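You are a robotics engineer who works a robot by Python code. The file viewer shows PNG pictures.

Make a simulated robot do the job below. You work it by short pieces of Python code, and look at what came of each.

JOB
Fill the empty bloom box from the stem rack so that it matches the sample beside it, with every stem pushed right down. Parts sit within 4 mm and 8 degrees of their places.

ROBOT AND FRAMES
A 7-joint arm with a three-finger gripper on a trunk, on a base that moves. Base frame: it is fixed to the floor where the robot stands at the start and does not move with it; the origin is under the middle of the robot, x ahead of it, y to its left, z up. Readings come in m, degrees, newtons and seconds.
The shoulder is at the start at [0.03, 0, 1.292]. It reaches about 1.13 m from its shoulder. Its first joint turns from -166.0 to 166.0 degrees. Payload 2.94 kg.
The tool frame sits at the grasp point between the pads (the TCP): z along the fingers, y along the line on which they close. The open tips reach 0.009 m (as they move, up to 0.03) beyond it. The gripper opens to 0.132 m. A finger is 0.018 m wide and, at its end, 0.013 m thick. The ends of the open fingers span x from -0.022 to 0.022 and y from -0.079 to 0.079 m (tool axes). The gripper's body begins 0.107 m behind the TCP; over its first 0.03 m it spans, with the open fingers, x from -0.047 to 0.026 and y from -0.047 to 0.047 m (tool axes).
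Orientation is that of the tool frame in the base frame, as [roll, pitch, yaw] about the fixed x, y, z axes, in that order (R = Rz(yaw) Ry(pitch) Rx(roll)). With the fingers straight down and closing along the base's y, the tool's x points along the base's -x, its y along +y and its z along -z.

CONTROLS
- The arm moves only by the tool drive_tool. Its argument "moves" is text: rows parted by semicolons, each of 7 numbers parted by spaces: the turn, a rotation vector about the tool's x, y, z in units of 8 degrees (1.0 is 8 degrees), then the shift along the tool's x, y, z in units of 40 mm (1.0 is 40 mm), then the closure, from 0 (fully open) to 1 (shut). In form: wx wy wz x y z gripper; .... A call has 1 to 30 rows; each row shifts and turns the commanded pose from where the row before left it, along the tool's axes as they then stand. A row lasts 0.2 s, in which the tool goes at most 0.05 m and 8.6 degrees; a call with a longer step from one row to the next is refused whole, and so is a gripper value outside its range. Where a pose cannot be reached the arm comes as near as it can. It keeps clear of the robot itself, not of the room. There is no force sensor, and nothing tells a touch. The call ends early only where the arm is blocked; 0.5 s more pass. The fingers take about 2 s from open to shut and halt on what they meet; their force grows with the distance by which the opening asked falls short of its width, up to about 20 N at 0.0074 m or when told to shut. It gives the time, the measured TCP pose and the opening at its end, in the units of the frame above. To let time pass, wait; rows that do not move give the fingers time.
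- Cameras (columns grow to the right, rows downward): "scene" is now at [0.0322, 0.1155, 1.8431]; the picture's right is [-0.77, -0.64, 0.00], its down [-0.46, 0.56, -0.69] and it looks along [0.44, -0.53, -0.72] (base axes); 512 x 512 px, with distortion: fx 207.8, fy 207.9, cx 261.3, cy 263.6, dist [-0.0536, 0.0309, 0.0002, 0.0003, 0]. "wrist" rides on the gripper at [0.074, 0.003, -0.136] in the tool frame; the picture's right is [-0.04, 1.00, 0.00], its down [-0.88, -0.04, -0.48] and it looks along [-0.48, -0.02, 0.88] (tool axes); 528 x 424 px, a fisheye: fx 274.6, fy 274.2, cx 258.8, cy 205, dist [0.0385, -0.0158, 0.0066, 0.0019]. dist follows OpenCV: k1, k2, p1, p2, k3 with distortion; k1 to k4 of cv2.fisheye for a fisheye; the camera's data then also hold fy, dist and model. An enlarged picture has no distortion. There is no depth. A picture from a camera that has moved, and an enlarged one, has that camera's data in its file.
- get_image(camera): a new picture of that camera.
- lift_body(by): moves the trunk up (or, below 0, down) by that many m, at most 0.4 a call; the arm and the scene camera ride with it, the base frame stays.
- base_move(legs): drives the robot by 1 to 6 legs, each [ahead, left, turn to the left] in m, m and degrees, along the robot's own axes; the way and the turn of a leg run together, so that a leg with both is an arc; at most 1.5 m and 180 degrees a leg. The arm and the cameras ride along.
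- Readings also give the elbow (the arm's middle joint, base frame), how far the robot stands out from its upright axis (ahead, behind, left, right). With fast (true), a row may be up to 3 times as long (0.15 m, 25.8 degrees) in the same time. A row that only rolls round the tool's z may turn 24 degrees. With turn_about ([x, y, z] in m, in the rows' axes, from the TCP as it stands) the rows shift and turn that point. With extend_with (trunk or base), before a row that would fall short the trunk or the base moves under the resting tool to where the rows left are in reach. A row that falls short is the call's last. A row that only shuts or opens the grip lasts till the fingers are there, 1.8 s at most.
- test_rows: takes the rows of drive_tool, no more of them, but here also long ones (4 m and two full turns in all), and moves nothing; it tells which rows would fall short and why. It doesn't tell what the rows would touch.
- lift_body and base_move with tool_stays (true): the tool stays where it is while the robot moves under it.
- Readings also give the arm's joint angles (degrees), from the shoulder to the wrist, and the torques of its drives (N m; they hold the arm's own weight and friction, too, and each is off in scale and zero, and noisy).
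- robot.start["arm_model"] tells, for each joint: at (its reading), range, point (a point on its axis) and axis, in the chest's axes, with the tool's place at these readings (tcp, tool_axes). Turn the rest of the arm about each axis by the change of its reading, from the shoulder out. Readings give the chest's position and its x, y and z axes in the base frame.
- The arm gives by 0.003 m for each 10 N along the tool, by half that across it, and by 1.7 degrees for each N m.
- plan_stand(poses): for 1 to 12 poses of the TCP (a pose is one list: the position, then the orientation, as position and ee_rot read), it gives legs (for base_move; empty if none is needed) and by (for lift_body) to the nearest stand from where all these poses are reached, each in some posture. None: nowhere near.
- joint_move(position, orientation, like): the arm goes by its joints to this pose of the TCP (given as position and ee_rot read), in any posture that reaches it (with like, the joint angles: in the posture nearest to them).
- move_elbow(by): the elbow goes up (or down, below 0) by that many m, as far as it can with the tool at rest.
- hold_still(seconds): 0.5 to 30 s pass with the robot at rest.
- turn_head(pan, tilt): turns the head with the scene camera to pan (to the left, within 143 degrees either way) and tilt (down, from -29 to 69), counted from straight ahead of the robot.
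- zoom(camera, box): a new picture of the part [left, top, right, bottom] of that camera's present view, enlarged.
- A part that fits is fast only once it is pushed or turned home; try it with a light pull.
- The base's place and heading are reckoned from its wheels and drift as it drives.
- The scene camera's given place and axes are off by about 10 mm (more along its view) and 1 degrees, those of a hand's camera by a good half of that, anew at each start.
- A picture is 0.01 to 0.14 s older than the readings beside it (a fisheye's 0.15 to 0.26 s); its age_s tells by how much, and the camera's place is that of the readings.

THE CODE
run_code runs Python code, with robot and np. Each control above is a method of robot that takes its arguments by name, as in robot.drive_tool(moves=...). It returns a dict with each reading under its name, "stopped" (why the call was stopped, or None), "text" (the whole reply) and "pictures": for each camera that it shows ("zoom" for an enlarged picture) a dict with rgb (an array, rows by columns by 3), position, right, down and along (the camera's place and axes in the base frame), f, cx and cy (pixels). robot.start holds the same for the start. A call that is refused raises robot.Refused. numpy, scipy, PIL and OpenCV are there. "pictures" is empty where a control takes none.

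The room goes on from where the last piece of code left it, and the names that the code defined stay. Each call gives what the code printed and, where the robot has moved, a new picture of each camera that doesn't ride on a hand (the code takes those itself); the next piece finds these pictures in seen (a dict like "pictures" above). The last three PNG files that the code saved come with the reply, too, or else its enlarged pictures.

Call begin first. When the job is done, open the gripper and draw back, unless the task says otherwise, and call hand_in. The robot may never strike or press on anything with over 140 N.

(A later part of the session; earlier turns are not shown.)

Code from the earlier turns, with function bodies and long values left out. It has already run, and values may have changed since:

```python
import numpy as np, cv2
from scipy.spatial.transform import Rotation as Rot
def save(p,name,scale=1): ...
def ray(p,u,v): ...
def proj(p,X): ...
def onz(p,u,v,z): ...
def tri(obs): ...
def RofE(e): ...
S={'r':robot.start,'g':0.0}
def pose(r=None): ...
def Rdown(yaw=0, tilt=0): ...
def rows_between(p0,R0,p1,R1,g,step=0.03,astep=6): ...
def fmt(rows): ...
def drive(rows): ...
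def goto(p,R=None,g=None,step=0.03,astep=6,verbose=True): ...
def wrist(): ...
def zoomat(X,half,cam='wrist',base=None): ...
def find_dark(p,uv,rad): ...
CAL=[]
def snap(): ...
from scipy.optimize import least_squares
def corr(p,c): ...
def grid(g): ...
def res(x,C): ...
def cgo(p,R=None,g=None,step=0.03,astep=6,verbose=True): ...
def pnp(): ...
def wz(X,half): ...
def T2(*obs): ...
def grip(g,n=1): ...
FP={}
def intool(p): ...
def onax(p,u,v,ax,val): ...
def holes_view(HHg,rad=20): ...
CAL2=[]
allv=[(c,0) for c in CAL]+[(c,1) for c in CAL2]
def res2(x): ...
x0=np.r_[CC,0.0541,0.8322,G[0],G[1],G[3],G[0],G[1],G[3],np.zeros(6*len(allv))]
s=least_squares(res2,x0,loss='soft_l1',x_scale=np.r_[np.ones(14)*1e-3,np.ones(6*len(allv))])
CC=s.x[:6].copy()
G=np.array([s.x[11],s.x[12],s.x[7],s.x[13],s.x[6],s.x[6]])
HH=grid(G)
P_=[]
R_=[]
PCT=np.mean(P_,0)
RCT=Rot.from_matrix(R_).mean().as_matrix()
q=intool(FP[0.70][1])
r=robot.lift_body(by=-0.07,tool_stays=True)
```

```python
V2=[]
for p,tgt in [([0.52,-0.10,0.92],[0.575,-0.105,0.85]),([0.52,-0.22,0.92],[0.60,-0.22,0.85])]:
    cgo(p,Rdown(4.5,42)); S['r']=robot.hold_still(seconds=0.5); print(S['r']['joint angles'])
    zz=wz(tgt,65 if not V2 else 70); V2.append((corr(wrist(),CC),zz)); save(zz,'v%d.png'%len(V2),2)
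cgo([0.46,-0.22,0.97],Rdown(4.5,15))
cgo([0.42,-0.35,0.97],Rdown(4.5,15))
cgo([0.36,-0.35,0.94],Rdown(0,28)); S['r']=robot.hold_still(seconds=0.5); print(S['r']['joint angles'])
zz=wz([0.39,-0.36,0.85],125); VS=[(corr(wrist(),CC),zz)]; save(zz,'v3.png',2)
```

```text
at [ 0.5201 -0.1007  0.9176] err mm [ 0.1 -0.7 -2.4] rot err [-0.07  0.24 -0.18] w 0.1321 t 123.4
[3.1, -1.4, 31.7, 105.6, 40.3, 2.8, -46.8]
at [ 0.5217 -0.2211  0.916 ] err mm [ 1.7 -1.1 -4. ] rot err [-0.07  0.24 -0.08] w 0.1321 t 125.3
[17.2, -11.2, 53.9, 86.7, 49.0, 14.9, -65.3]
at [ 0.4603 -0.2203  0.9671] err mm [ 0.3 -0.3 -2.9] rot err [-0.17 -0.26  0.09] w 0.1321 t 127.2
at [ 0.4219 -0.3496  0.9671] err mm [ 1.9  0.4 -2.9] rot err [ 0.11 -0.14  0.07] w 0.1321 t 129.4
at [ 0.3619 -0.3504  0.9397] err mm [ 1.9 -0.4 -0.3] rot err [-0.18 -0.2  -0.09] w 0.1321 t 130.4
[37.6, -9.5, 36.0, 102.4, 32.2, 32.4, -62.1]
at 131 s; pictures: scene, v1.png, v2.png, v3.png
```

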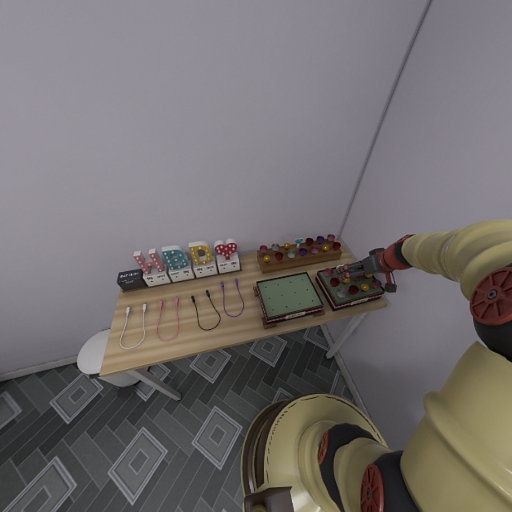

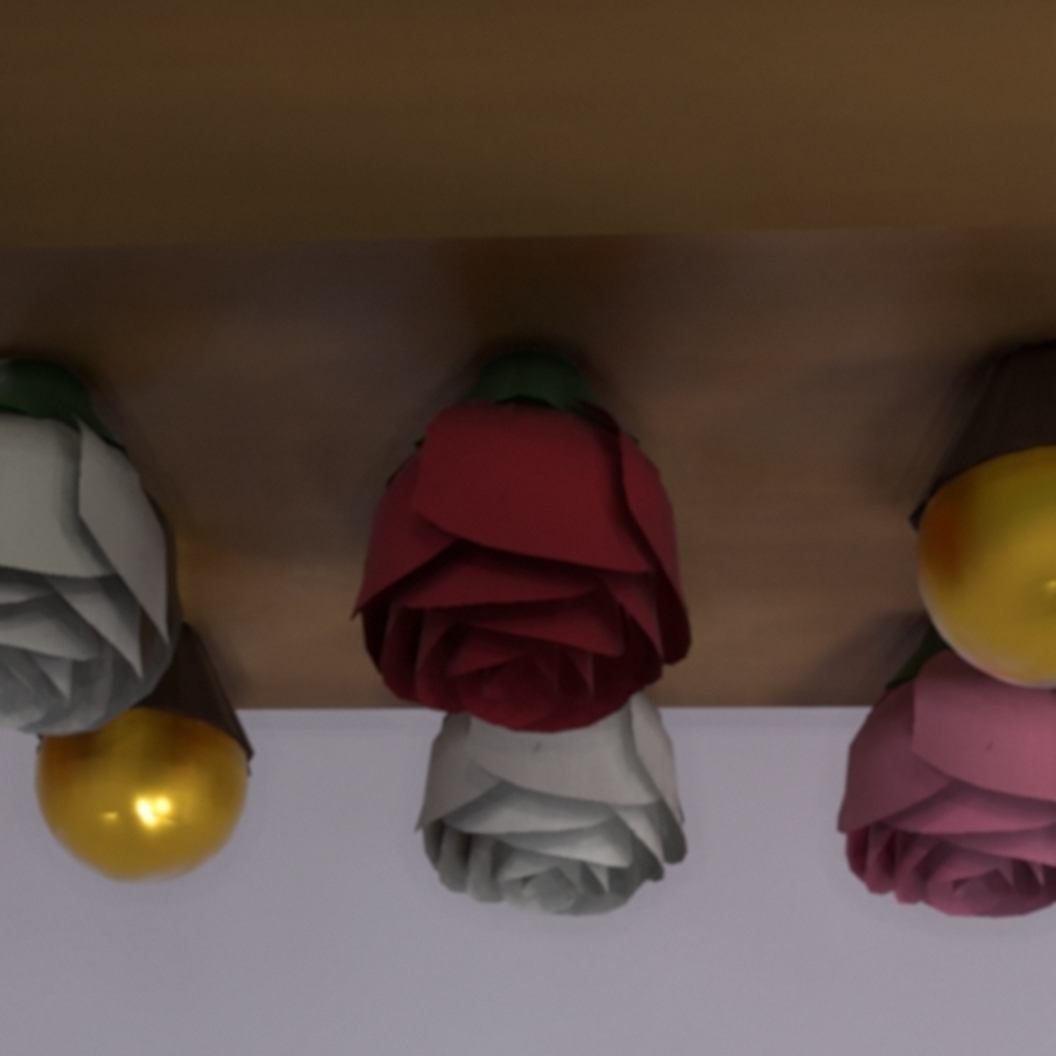

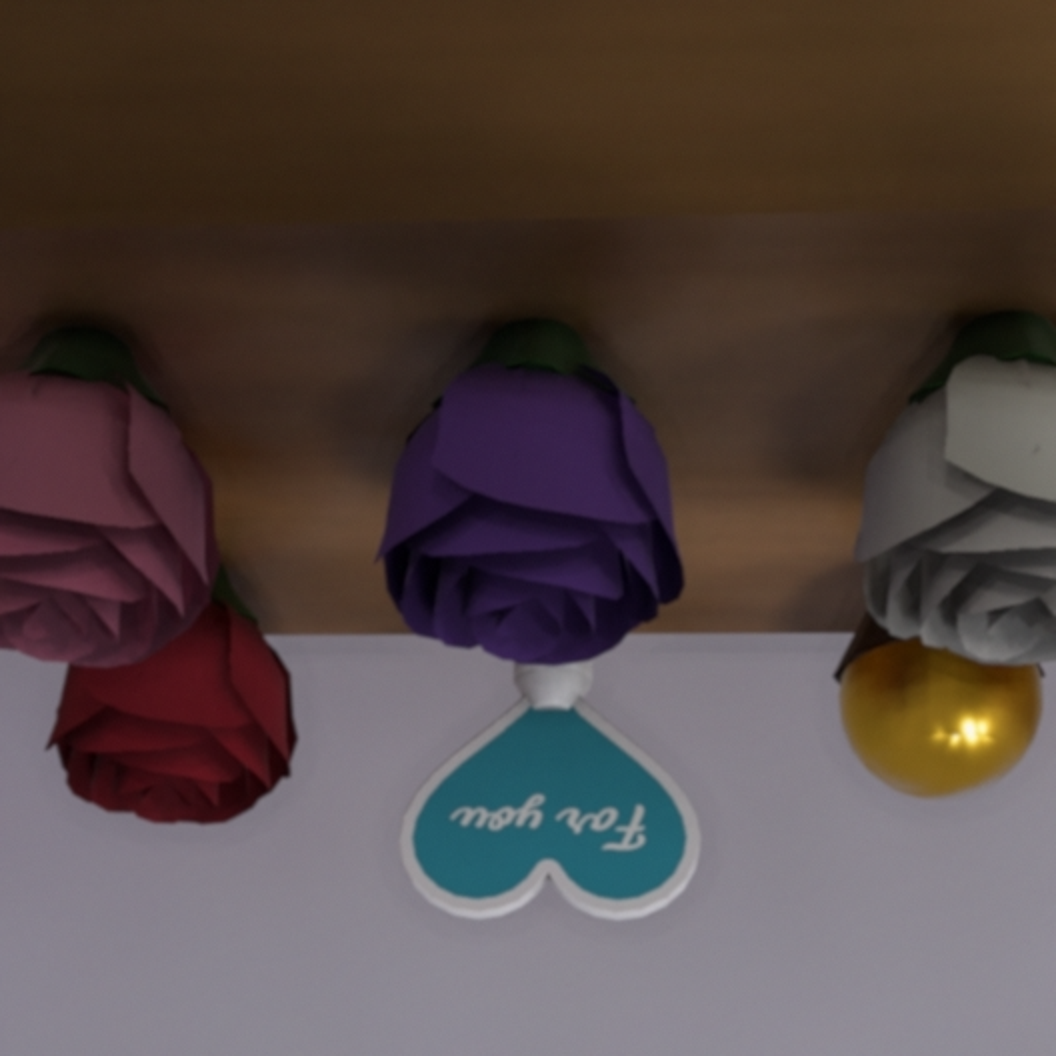

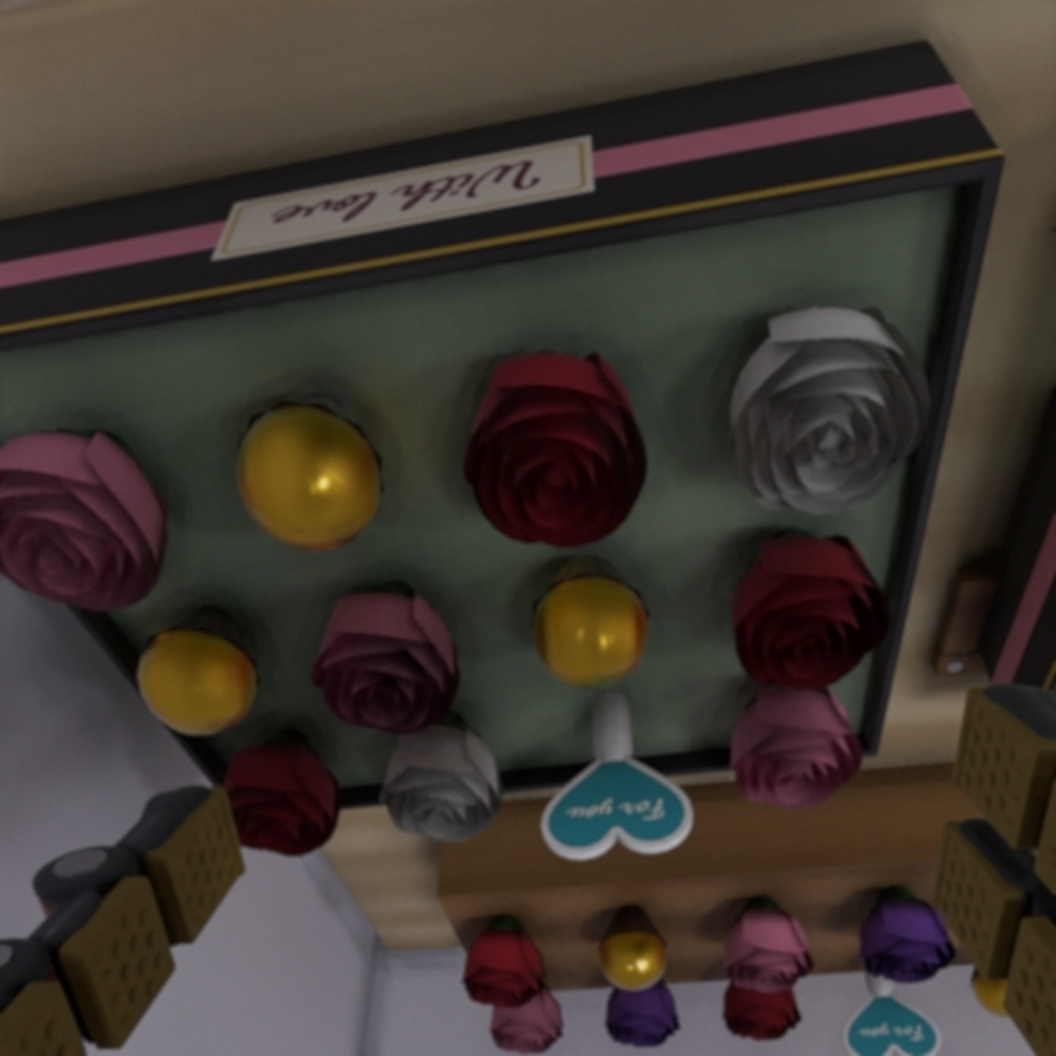

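```python
def gold_fit(p,X0,R0=0.0135):
    # rays along the outline of a gold ball near X0
    rgb=p['rgb'].astype(float);hsv=cv2.cvtColor(p['rgb'],cv2.COLOR_RGB2HSV)
    c=proj(p,X0)[0];dist=np.linalg.norm(X0-p['position']);rp=R0/dist*p['f']
    sc=cv2.GaussianBlur(rgb[...,0]-rgb[...,2],(0,0),1.0)
    m=((sc>55)&(hsv[...,0]>8)&(hsv[...,0]<32)&(hsv[...,1]>140)).astype(np.uint8)
    n,lab,st,cen=cv2.connectedComponentsWithStats(m)
    k=[i for i in range(1,n) if st[i][4]>1.2*rp*rp]
    if not k: return None
    i=min(k,key=lambda i:np.linalg.norm(cen[i]-c))
    if np.linalg.norm(cen[i]-c)>1.2*rp: return None
    c=cen[i];pts=[]
    from scipy.ndimage import map_coordinates
    for a in np.linspace(0,2*np.pi,72,endpoint=False):
        rr=np.arange(0.75*rp,1.35*rp,0.25);v=map_coordinates(sc,[c[1]+rr*np.sin(a),c[0]+rr*np.cos(a)],order=1,mode='nearest')
        j=np.argmin(np.gradient(v));pts.append(c+rr[j]*np.array([np.cos(a),np.sin(a)]))
    D=np.array([ray(p,*q)[1] for q in pts]);d0=D.mean(0);d0/=np.linalg.norm(d0)
    e1=np.cross(d0,[0,1,0]);e1/=np.linalg.norm(e1);e2=np.cross(d0,e1)
    def f(x):
        d=d0+x[0]*e1+x[1]*e2;d/=np.linalg.norm(d);return (np.arccos(D@d)-x[2])*p['f']
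    s=least_squares(f,[0,0,R0/dist],loss='cauchy',f_scale=0.5);d=d0+s.x[0]*e1+s.x[1]*e2;d/=np.linalg.norm(d)
    return np.array(p['position']),d,s.x[2],np.median(np.abs(s.fun))
def tri_rays(L):
    A=np.zeros((3,3));b=np.zeros(3)
    for o,d,*_ in L: M=np.eye(3)-np.outer(d,d);A+=M;b+=M@o
    X=np.linalg.solve(A,b)
    return X,np.array([np.linalg.norm((np.eye(3)-np.outer(l[1],l[1]))@(X-l[0])) for l in L])*1e3,np.array([np.sin(l[2])*np.linalg.norm(X-l[0]) for l in L if len(l)>2])*1e3
GOLD={'r0':[0.566,-0.047,0.853],'r5':[0.590,-0.337,0.853],'b2':[0.634,-0.159,0.853],'sF':[0.345,-0.40,0.855],'sM':[0.395,-0.342,0.855]}
GO={k:[] for k in GOLD}; VR=[]
def look_golds(keys):
    S['r']=robot.hold_still(seconds=0.5)
    for k in keys:
        X=np.array(GOLD[k]);zz=wz(X,44);f=gold_fit(zz,X)
        if f: GO[k].append(f)
        else: print('miss',k)
look_golds(['sF','sM'])
cgo([0.46,-0.36,0.94],Rdown(5,0)); look_golds(['sF','sM','r5']); VS.append((corr(wrist(),CC),wz([0.45,-0.337,0.87],50)))
cgo([0.53,-0.335,0.94],Rdown(5,0)); look_golds(['sM','r5']); VS.append((corr(wrist(),CC),wz([0.45,-0.337,0.87],50))); save(VS[-1][1],'v1.png',2)
cgo([0.62,-0.335,0.94],Rdown(5,8)); look_golds(['r5']); VR.append(wz([0.62,-0.335,0.86],110))
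cgo([0.61,-0.22,0.94],Rdown(5,8)); look_golds(['b2']); VR.append(wz([0.61,-0.22,0.86],110))
cgo([0.60,-0.10,0.94],Rdown(5,8)); look_golds(['b2','r0']); VR.append(wz([0.60,-0.10,0.86],110))
cgo([0.52,-0.06,0.94],Rdown(5,15)); look_golds(['r0'])
cgo([0.52,-0.16,0.94],Rdown(5,15)); look_golds(['b2'])
for k in GO: print(k,tri_rays(GO[k]),[round(f[3],2) for f in GO[k]])
save(VR[1],'v2.png',2)
```

```text
at [ 0.4631 -0.3603  0.9382] err mm [ 3.1 -0.3 -1.8] rot err [-0.01  0.1   0.  ] w 0.1321 t 133.4
at [ 0.5309 -0.3356  0.9399] err mm [ 0.9 -0.6 -0.1] rot err [-0.11  0.09  0.  ] w 0.1321 t 135.7
at [ 0.6178 -0.334   0.9397] err mm [-2.2  1.  -0.3] rot err [ 0.2  -0.01  0.08] w 0.1321 t 137.3
at [ 0.6126 -0.2205  0.9384] err mm [ 2.6 -0.5 -1.6] rot err [ 0.1  -0.02  0.07] w 0.1321 t 139.2
at [ 0.6024 -0.1     0.9397] err mm [ 2.4  0.  -0.3] rot err [ 0.1  -0.02  0.07] w 0.1321 t 141.7
at [ 0.5183 -0.0615  0.9396] err mm [-1.7 -1.5 -0.4] rot err [-0.07  0.14 -0.09] w 0.1321 t 143.8
at [ 0.5177 -0.1604  0.9387] err mm [-2.3 -0.4 -1.3] rot err [-0.08  0.24  0.01] w 0.1321 t 146.2
r0 (array([ 0.5638, -0.0468,  0.856 ]), array([0.0521, 0.0521]), array([14.3602, 14.3416])) [np.float64(0.59), np.float64(1.23)]
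r5 (array([ 0.5911, -0.3355,  0.8484]), array([1.0822, 0.2095, 0.9567]), array([14.1976, 14.9355, 14.9975])) [np.float64(1.54), np.float64(0.58), np.float64(0.3)]
b2 (array([ 0.6353, -0.1566,  0.8519]), array([0.5128, 1.1304, 0.7112]), array([14.6516, 14.6181, 14.4735])) [np.float64(0.8), np.float64(0.93), np.float64(1.02)]
sF (array([ 0.3448, -0.4073,  0.8563]), array([1.2328, 1.2328]), array([14.287 , 10.4723])) [np.float64(0.66), np.float64(7.55)]
sM (array([ 0.3942, -0.3486,  0.8527]), array([1.1592, 2.1745, 1.8798]), array([14.548 , 14.6066, 10.8118])) [np.float64(0.72), np.float64(0.61), np.float64(8.65)]
at 147 s; pictures: scene, v1.png, v2.png
```

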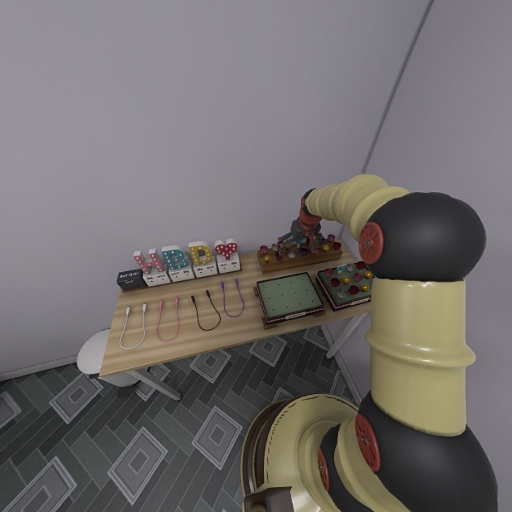

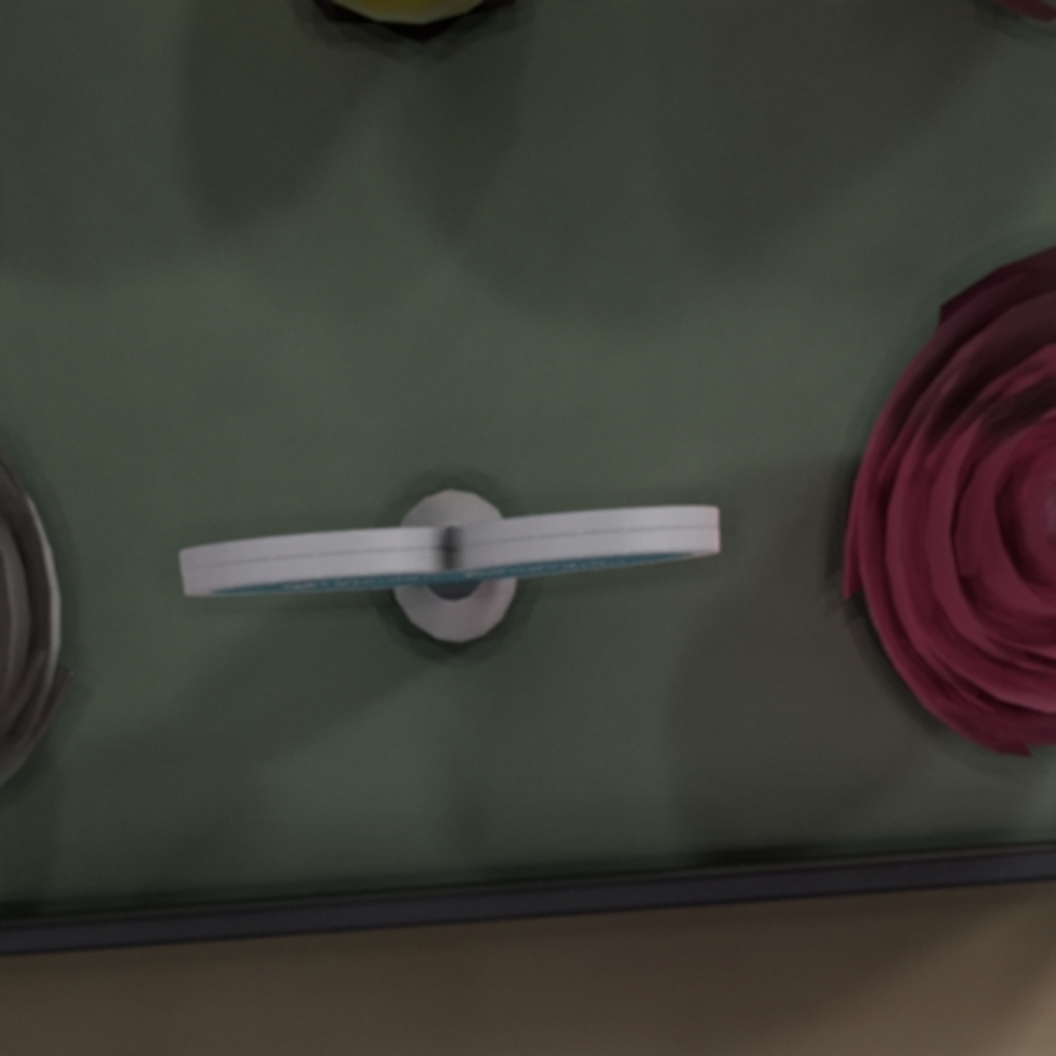

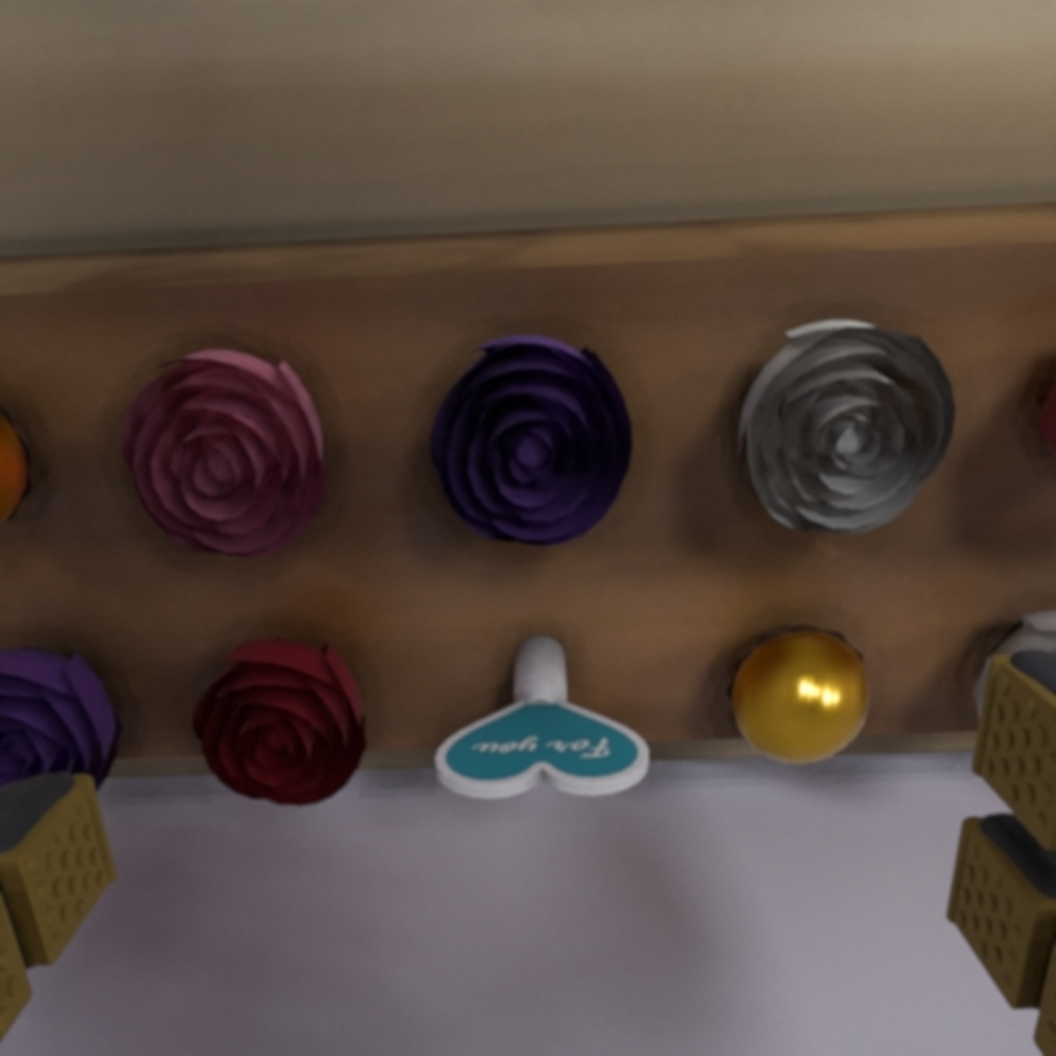

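```python
def o2(p,u,v,z): return onz(p,u/2-.25,v/2-.25,z)
def ang(a,b): d=b-a; return np.degrees(np.arctan2(-d[0],d[1]))
p=VS[-1][1]
a,b=o2(p,182,572,0.875),o2(p,719,530,0.875);print('sample heart',a,b,ang(a,b),np.linalg.norm(a-b),'thick',np.linalg.norm(o2(p,719,508,0.875)-o2(p,719,552,0.875)))
print('sample rim',ang(o2(p,0,955,0.838),o2(p,1055,881,0.838)))
p=VR[1]
a,b=o2(p,436,765,0.873),o2(p,650,758,0.873);print('rack heart',a,b,ang(a,b),np.linalg.norm(a-b))
a,b=o2(p,485,797,0.883),o2(p,597,794,0.883);print('rack heart top',a,b,ang(a,b))
print('rack edge',ang(o2(p,0,295,0.828),o2(p,1055,243,0.828)), 'bottom',ang(o2(p,0,261,0.788),o2(p,1055,205,0.788)),o2(p,530,233,0.788))
print('wall line',o2(p,200,770,0.788),o2(p,950,752,0.788))
for n,u,v in [('pinkF4',217,463),('purpleF3',530,453),('greyF2',848,440),('redB4',277,745)]: print(n,o2(p,u,v,0.866))
print('rose dia',np.linalg.norm(o2(p,432,440,0.858)-o2(p,632,440,0.858)),np.linalg.norm(o2(p,530,336,0.858)-o2(p,530,545,0.858)))
for k in ('r0','r5','b2'):
    print(k,[np.round(f[0]+f[1]*(0.852-f[0][2])/f[1][2],4) for f in GO[k]])
A_,B_=V2[0][1],V2[1][1]
# profile of red front rose from the low view, on the plane through its axis
X=np.array([0.5695,-0.105,0])
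for n,u,v in [('base edge',535,350),('calyx l',470,395),('calyx r',595,395),('l',353,615),('r',690,640),('l2',390,480),('r2',665,480),('top ctr',520,685),('ball',1040,565)]:
    print(n,onax(A_,u/2,v/2,0,0.5695))
for n,u,v in [('heart top',485,918),('heart l',402,845),('heart r',702,845),('notch',548,877),('post top',552,700),('post l',513,675),('post r',593,675)]:
    print(n,onax(B_,u/2,v/2,0,0.641))
save(VR[0],'v1.png',2);save(VR[2],'v2.png',2)
```

```text
sample heart [ 0.449  -0.3657  0.875 ] [ 0.4444 -0.3212  0.875 ] 5.878595715175928 0.04471787497867437 thick 0.0031020837809877873
sample rim 5.865123969321141
rack heart [ 0.6439 -0.237   0.873 ] [ 0.6401 -0.1919  0.873 ] 4.864705187764229 0.045273677720384924
rack heart top [ 0.6447 -0.2262  0.883 ] [ 0.6429 -0.2033  0.883 ] 4.545352199187034
rack edge 4.7201203935399745 bottom 4.842565072928833 [ 0.5554 -0.2212  0.788 ]
wall line [ 0.7047 -0.3155  0.788 ] [ 0.6878 -0.0886  0.788 ]
pinkF4 [ 0.5841 -0.2776  0.866 ]
purpleF3 [ 0.5799 -0.2201  0.866 ]
greyF2 [ 0.5753 -0.163   0.866 ]
redB4 [ 0.6449 -0.2721  0.866 ]
rose dia 0.0376450717195491 0.03874020246867095
r0 [array([ 0.5649, -0.0457,  0.852 ]), array([ 0.5668, -0.0465,  0.852 ])]
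r5 [array([ 0.5875, -0.3349,  0.852 ]), array([ 0.5892, -0.3356,  0.852 ]), array([ 0.5901, -0.3365,  0.852 ])]
b2 [array([ 0.6357, -0.1569,  0.852 ]), array([ 0.6341, -0.1559,  0.852 ]), array([ 0.6363, -0.1567,  0.852 ])]
base edge [ 0.5695 -0.1051  0.8259]
calyx l [ 0.5695 -0.1123  0.8322]
calyx r [ 0.5695 -0.0981  0.8316]
l [ 0.5695 -0.124   0.8608]
r [ 0.5695 -0.0872  0.8624]
l2 [ 0.5695 -0.1208  0.8437]
r2 [ 0.5695 -0.0901  0.8425]
top ctr [ 0.5695 -0.1055  0.8685]
ball [ 0.5695 -0.0486  0.8516]
heart top [ 0.641  -0.2243  0.888 ]
heart l [ 0.641  -0.2369  0.8771]
heart r [ 0.641  -0.1925  0.8756]
notch [ 0.641  -0.2152  0.8814]
post top [ 0.641  -0.2152  0.853 ]
post l [ 0.641  -0.2212  0.8491]
post r [ 0.641  -0.209   0.8487]
at 147 s; pictures: v1.png, v2.png
```

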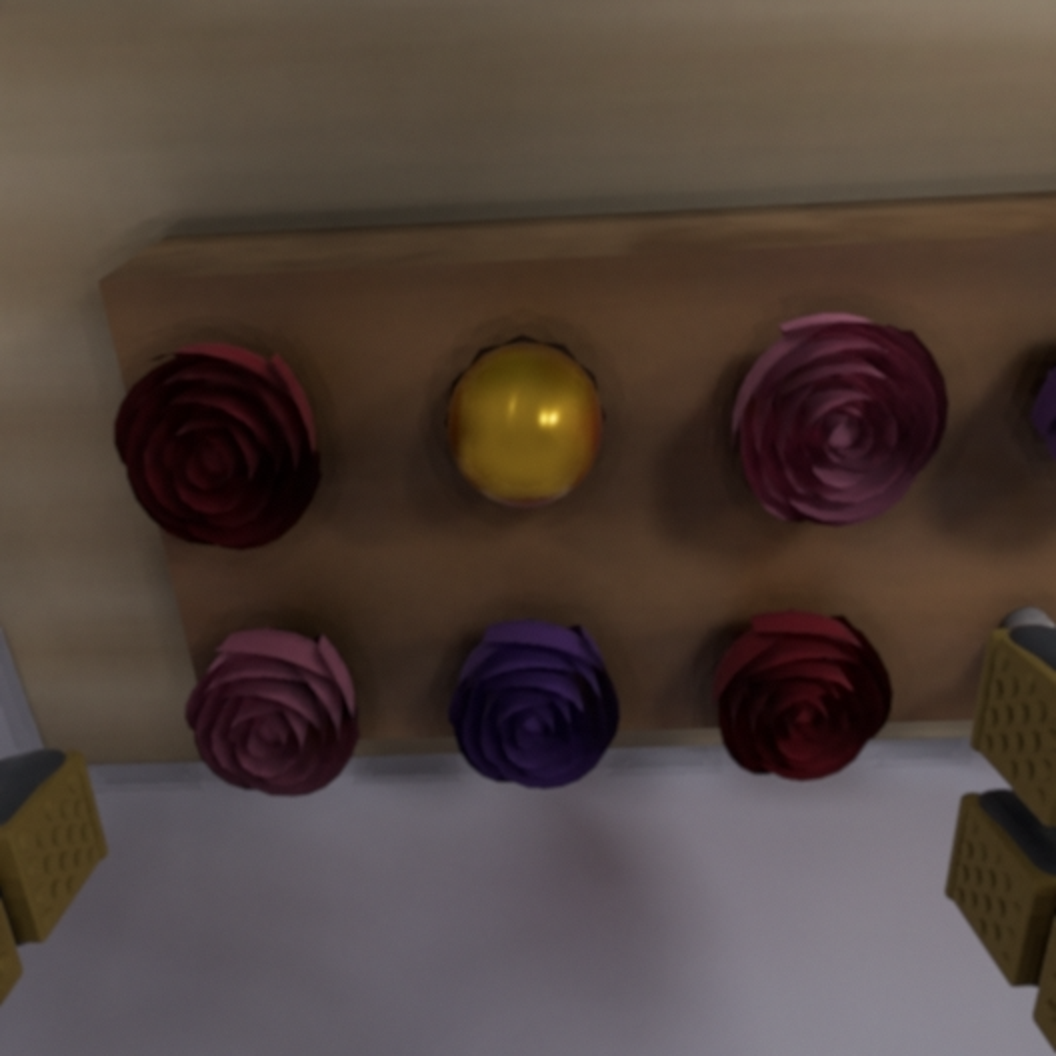

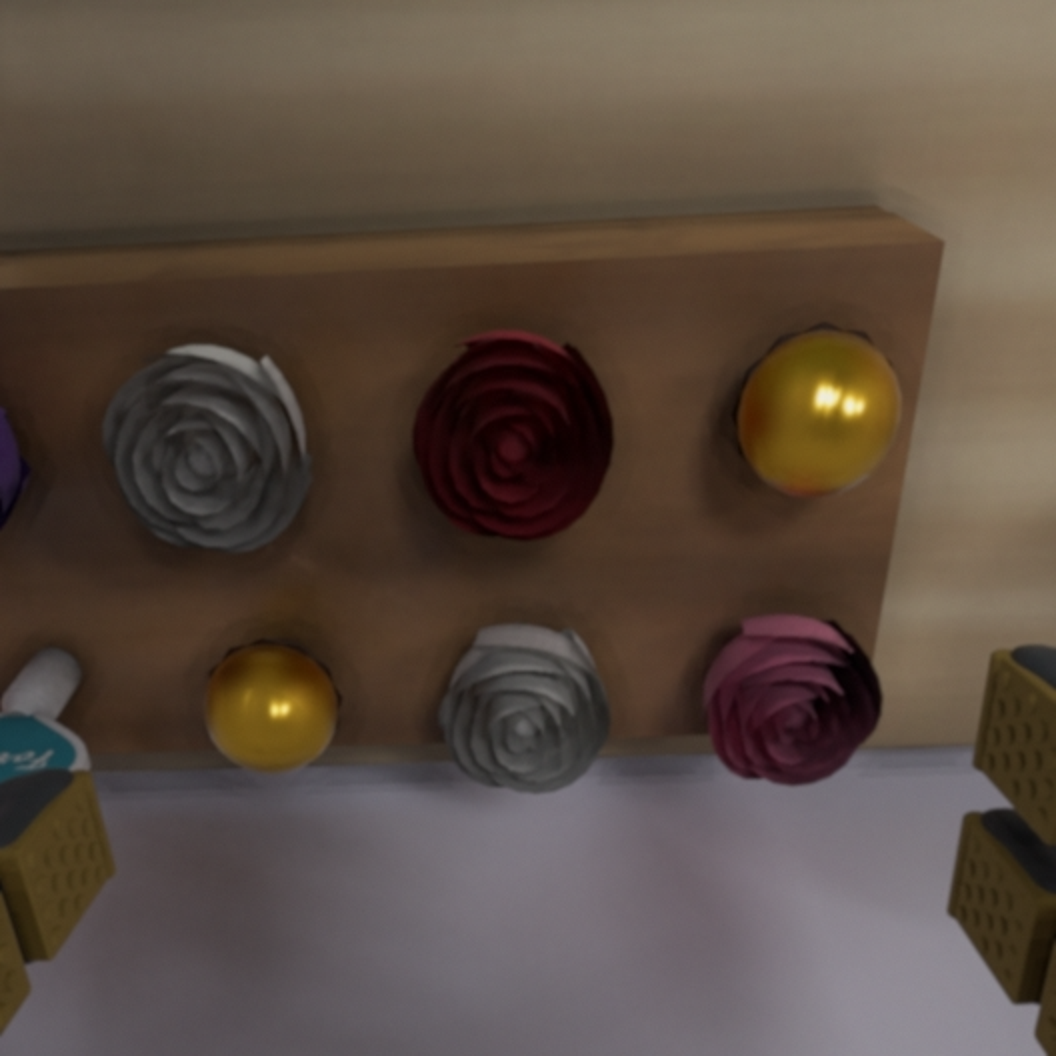

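```python
YAW=4.7
EX=np.array([np.cos(np.radians(YAW)),np.sin(np.radians(YAW)),0]);EY=np.array([-EX[1],EX[0],0]);EZ=np.array([0,0,1.])
def rack(i,j,z=0.828): return np.array([0.5655,-0.0463,z])+EX*0.0605*i-EY*0.058*j
def Rg(yaw=YAW,tilt=15): return Rot.from_euler('z',yaw,degrees=True).as_matrix()@Rot.from_euler('y',-tilt,degrees=True).as_matrix()@np.diag([-1.,1,-1])
def gw(w): return float(np.clip(1-w/0.1318,0,1))
# offset between my commanded pose and the readings is tracked and taken out
S['off']=np.array([0.0005,-0.0006,-0.0013])
def mv(p,R=None,g=None,step=0.03,astep=6,verbose=False):
    r=cgo(np.array(p)-S['off'],R,g,step,astep,verbose=False)
    e=pose()[0]-np.array(p); S['off']=S['off']+0.1*np.clip(e,-0.003,0.003) if S.get('free',True) else S['off']
    if verbose: print('at',pose()[0],'err',np.round(e*1e3,1),'w',r['width'])
    return r
def here(): return S['cp']+S['off']
def draw(p,pts,col=(0,255,0),im=None,r=2,sc=2):
    if im is None: im=cv2.resize(p['rgb'],None,fx=sc,fy=sc,interpolation=cv2.INTER_CUBIC)
    for u,v in proj(p,np.array(pts))*sc+(sc-1)/2: cv2.circle(im,(int(round(u)),int(round(v))),r,col,-1)
    return im
def ring(c,r,n=24): return [np.array(c)+r*np.array([np.cos(t),np.sin(t),0]) for t in np.linspace(0,2*np.pi,n,endpoint=False)]
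def tz(box): return corr(robot.zoom(camera='wrist',box=box)['pictures']['zoom'],CC)
R=Rg(); X=rack(0,1,0.855); PG=X-R@np.array([0,0,0.018])
mv(PG+[0,0,0.07],R,g=gw(0.046)); grip(gw(0.046))
mv(PG+[0,0,0.035],verbose=True); S['r']=robot.hold_still(seconds=0.5); print(S['r']['width'],S['r']['joint angles'])
pre=tz([190,100,330,240]); im=draw(pre,ring(rack(0,1,0.861),0.019)+[rack(0,1,0.867)]); save(im,'a.png')
save(zoomat(X+[0,0,0.02],42,cam='scene'),'s.png',2)
```

```text
at [ 0.5652 -0.1052  0.9077] err [-0.4 -0.7  0.3] w 0.0464
0.0464 [3.2, 15.9, 26.5, 79.7, 2.8, 42.9, -9.2]
at 150 s; pictures: scene, a.png, s.png
```

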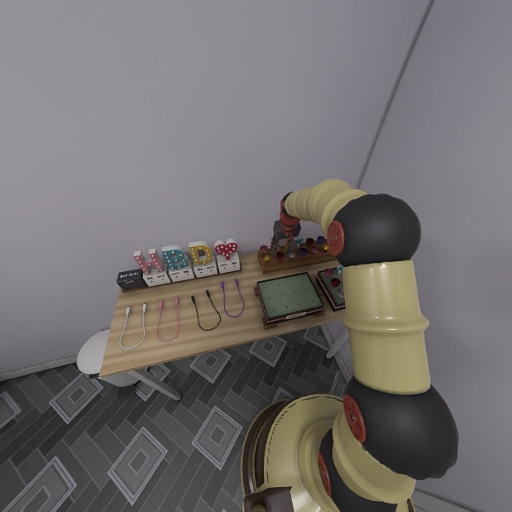

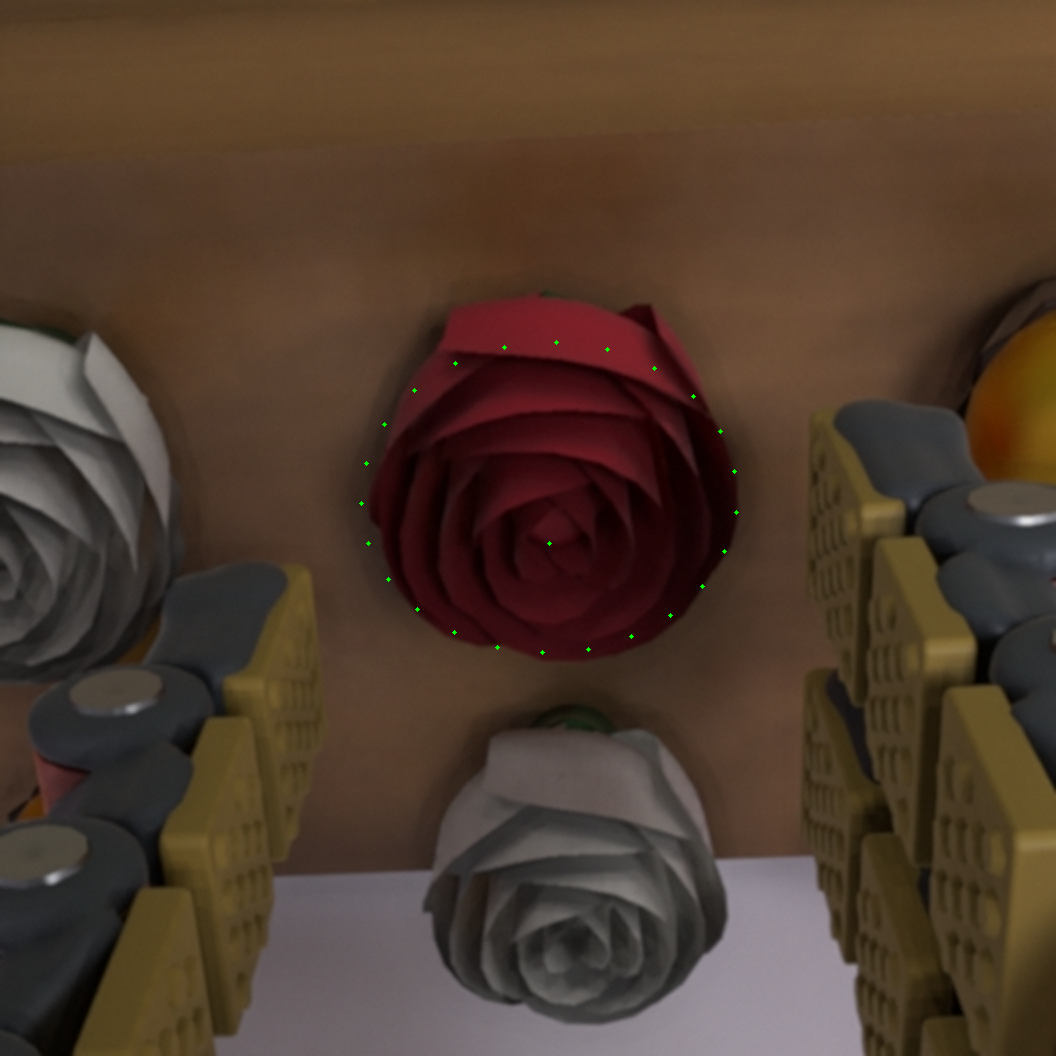

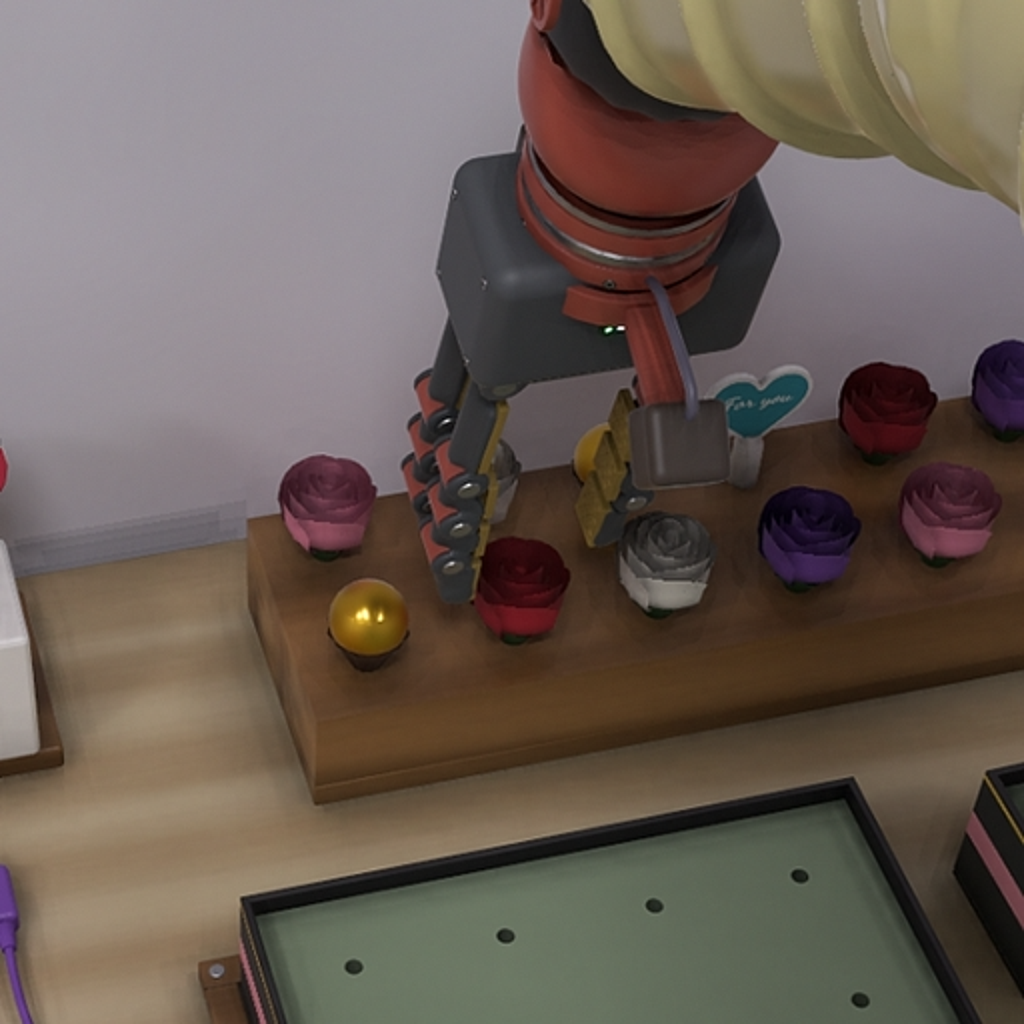

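```python
BOXT=[190,90,330,230]
mv(PG+[0,0.0005,0],step=0.012,verbose=True); S['r']=robot.hold_still(seconds=0.5)
g0=tz(BOXT); save(g0,'a.png',2)
for wd in (0.034,0.030):
    grip(gw(wd)); S['r']=robot.hold_still(seconds=0.5); print(wd,S['r']['width'],S['r']['position'])
g1=tz(BOXT); save(g1,'b.png',2)
```

```text
at [ 0.5661 -0.1029  0.8712] err [ 0.5  1.1 -1.2] w 0.0464
0.034 0.0353 [0.566, -0.103, 0.8717]
0.03 0.0345 [0.5659, -0.1032, 0.8712]
at 154 s; pictures: scene, a.png, b.png
```

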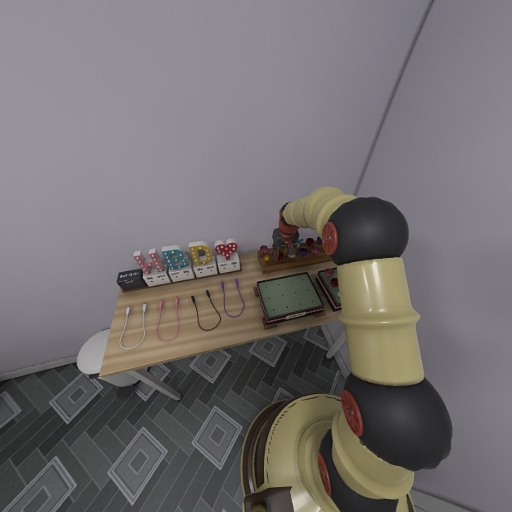

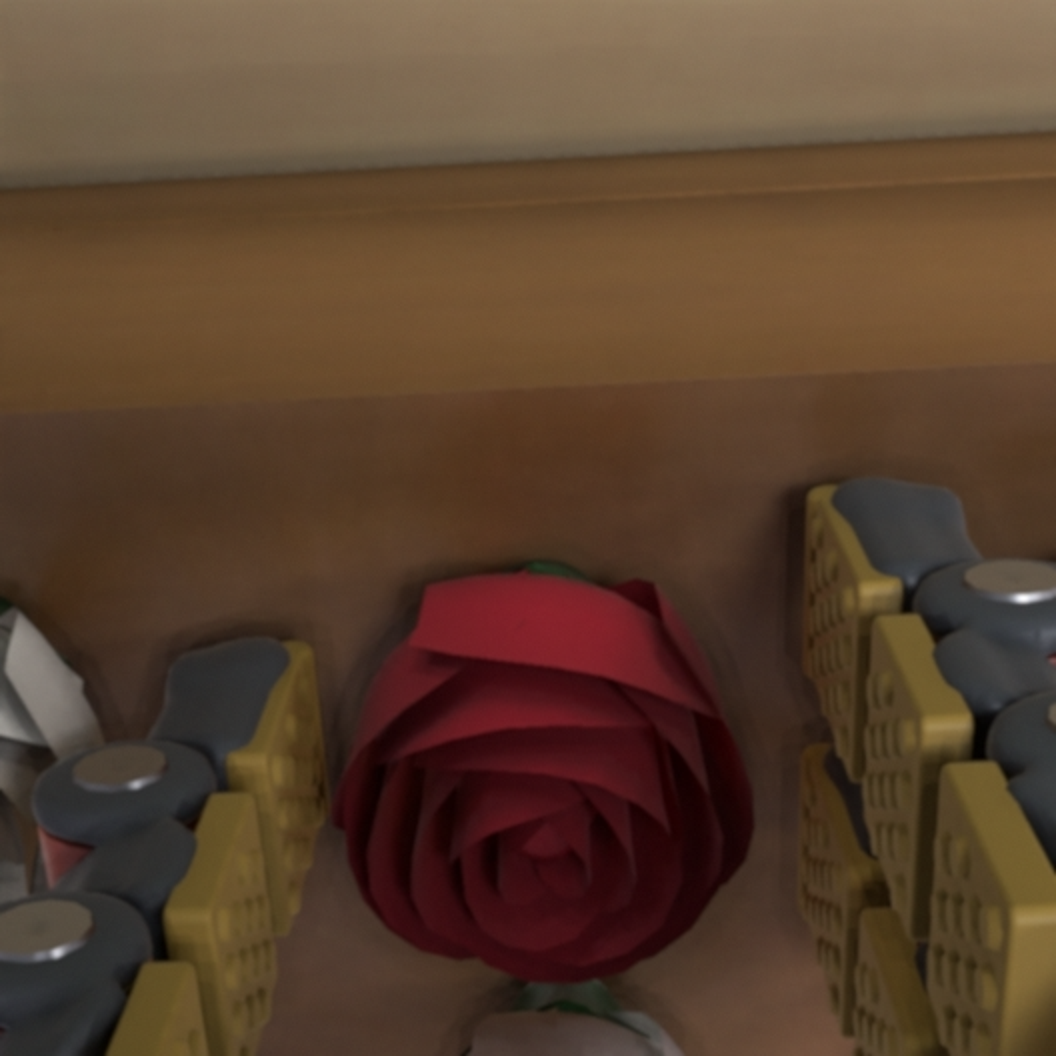

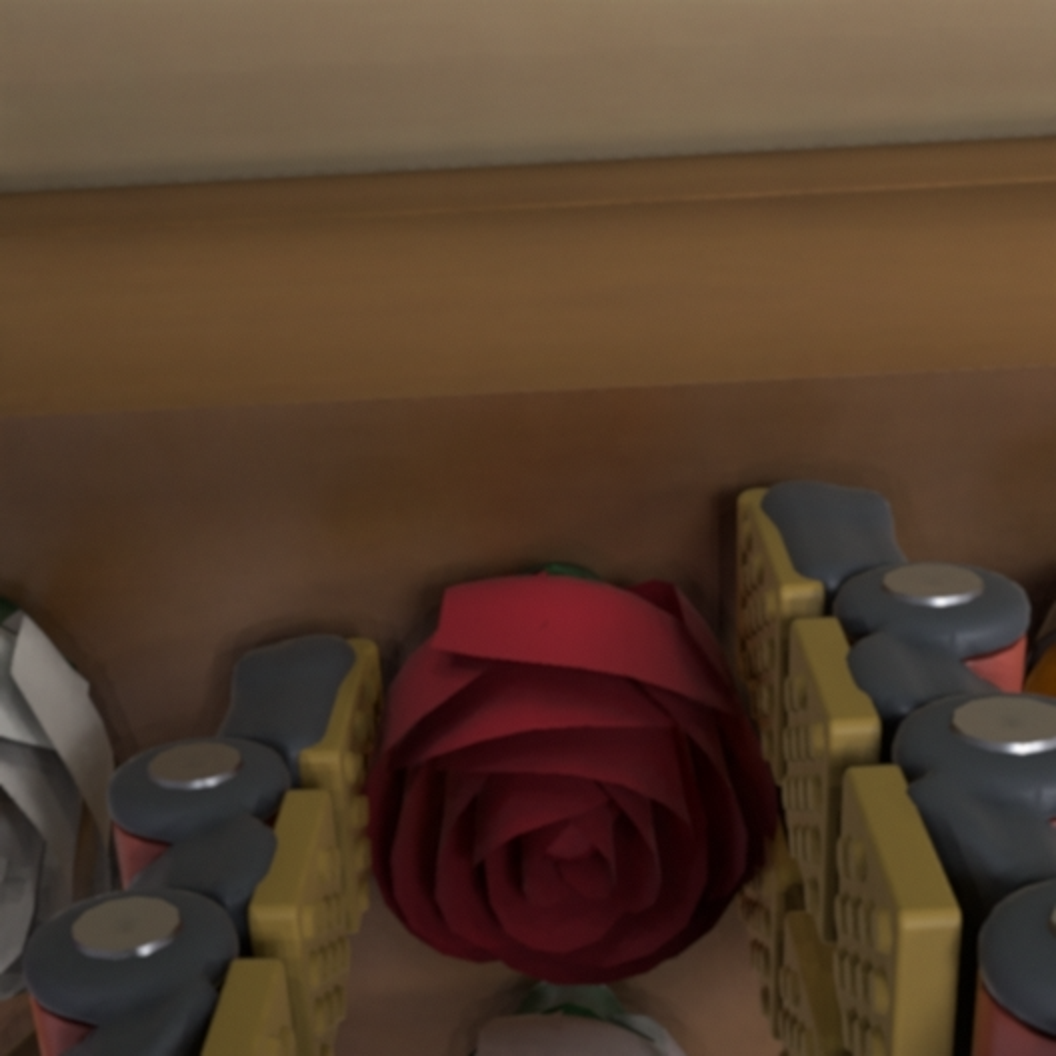

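```python
ims=[]
for dz in (0.015,0.030,0.045,0.06):
    mv(PG+[0,-0.0005,dz],step=0.008,verbose=True); S['r']=robot.hold_still(seconds=0.5)
    q=tz([205,100,315,210]); ims.append(q['rgb'])
save(np.vstack([np.hstack(ims[:2]),np.hstack(ims[2:])]),'a.png')
sc=zoomat(X+[0,0,0.03],42,cam='scene'); save(sc,'s.png',2)
```

```text
at [ 0.5671 -0.1043  0.8862] err [ 1.5  0.7 -1.2] w 0.0345
at [ 0.5681 -0.105   0.9007] err [ 2.5 -0.  -1.7] w 0.0345
at [ 0.5652 -0.1037  0.9164] err [-0.4  1.3 -1. ] w 0.0345
at [ 0.5663 -0.1044  0.9324] err [0.7 0.6 0. ] w 0.0345
at 159 s; pictures: scene, a.png, s.png
```

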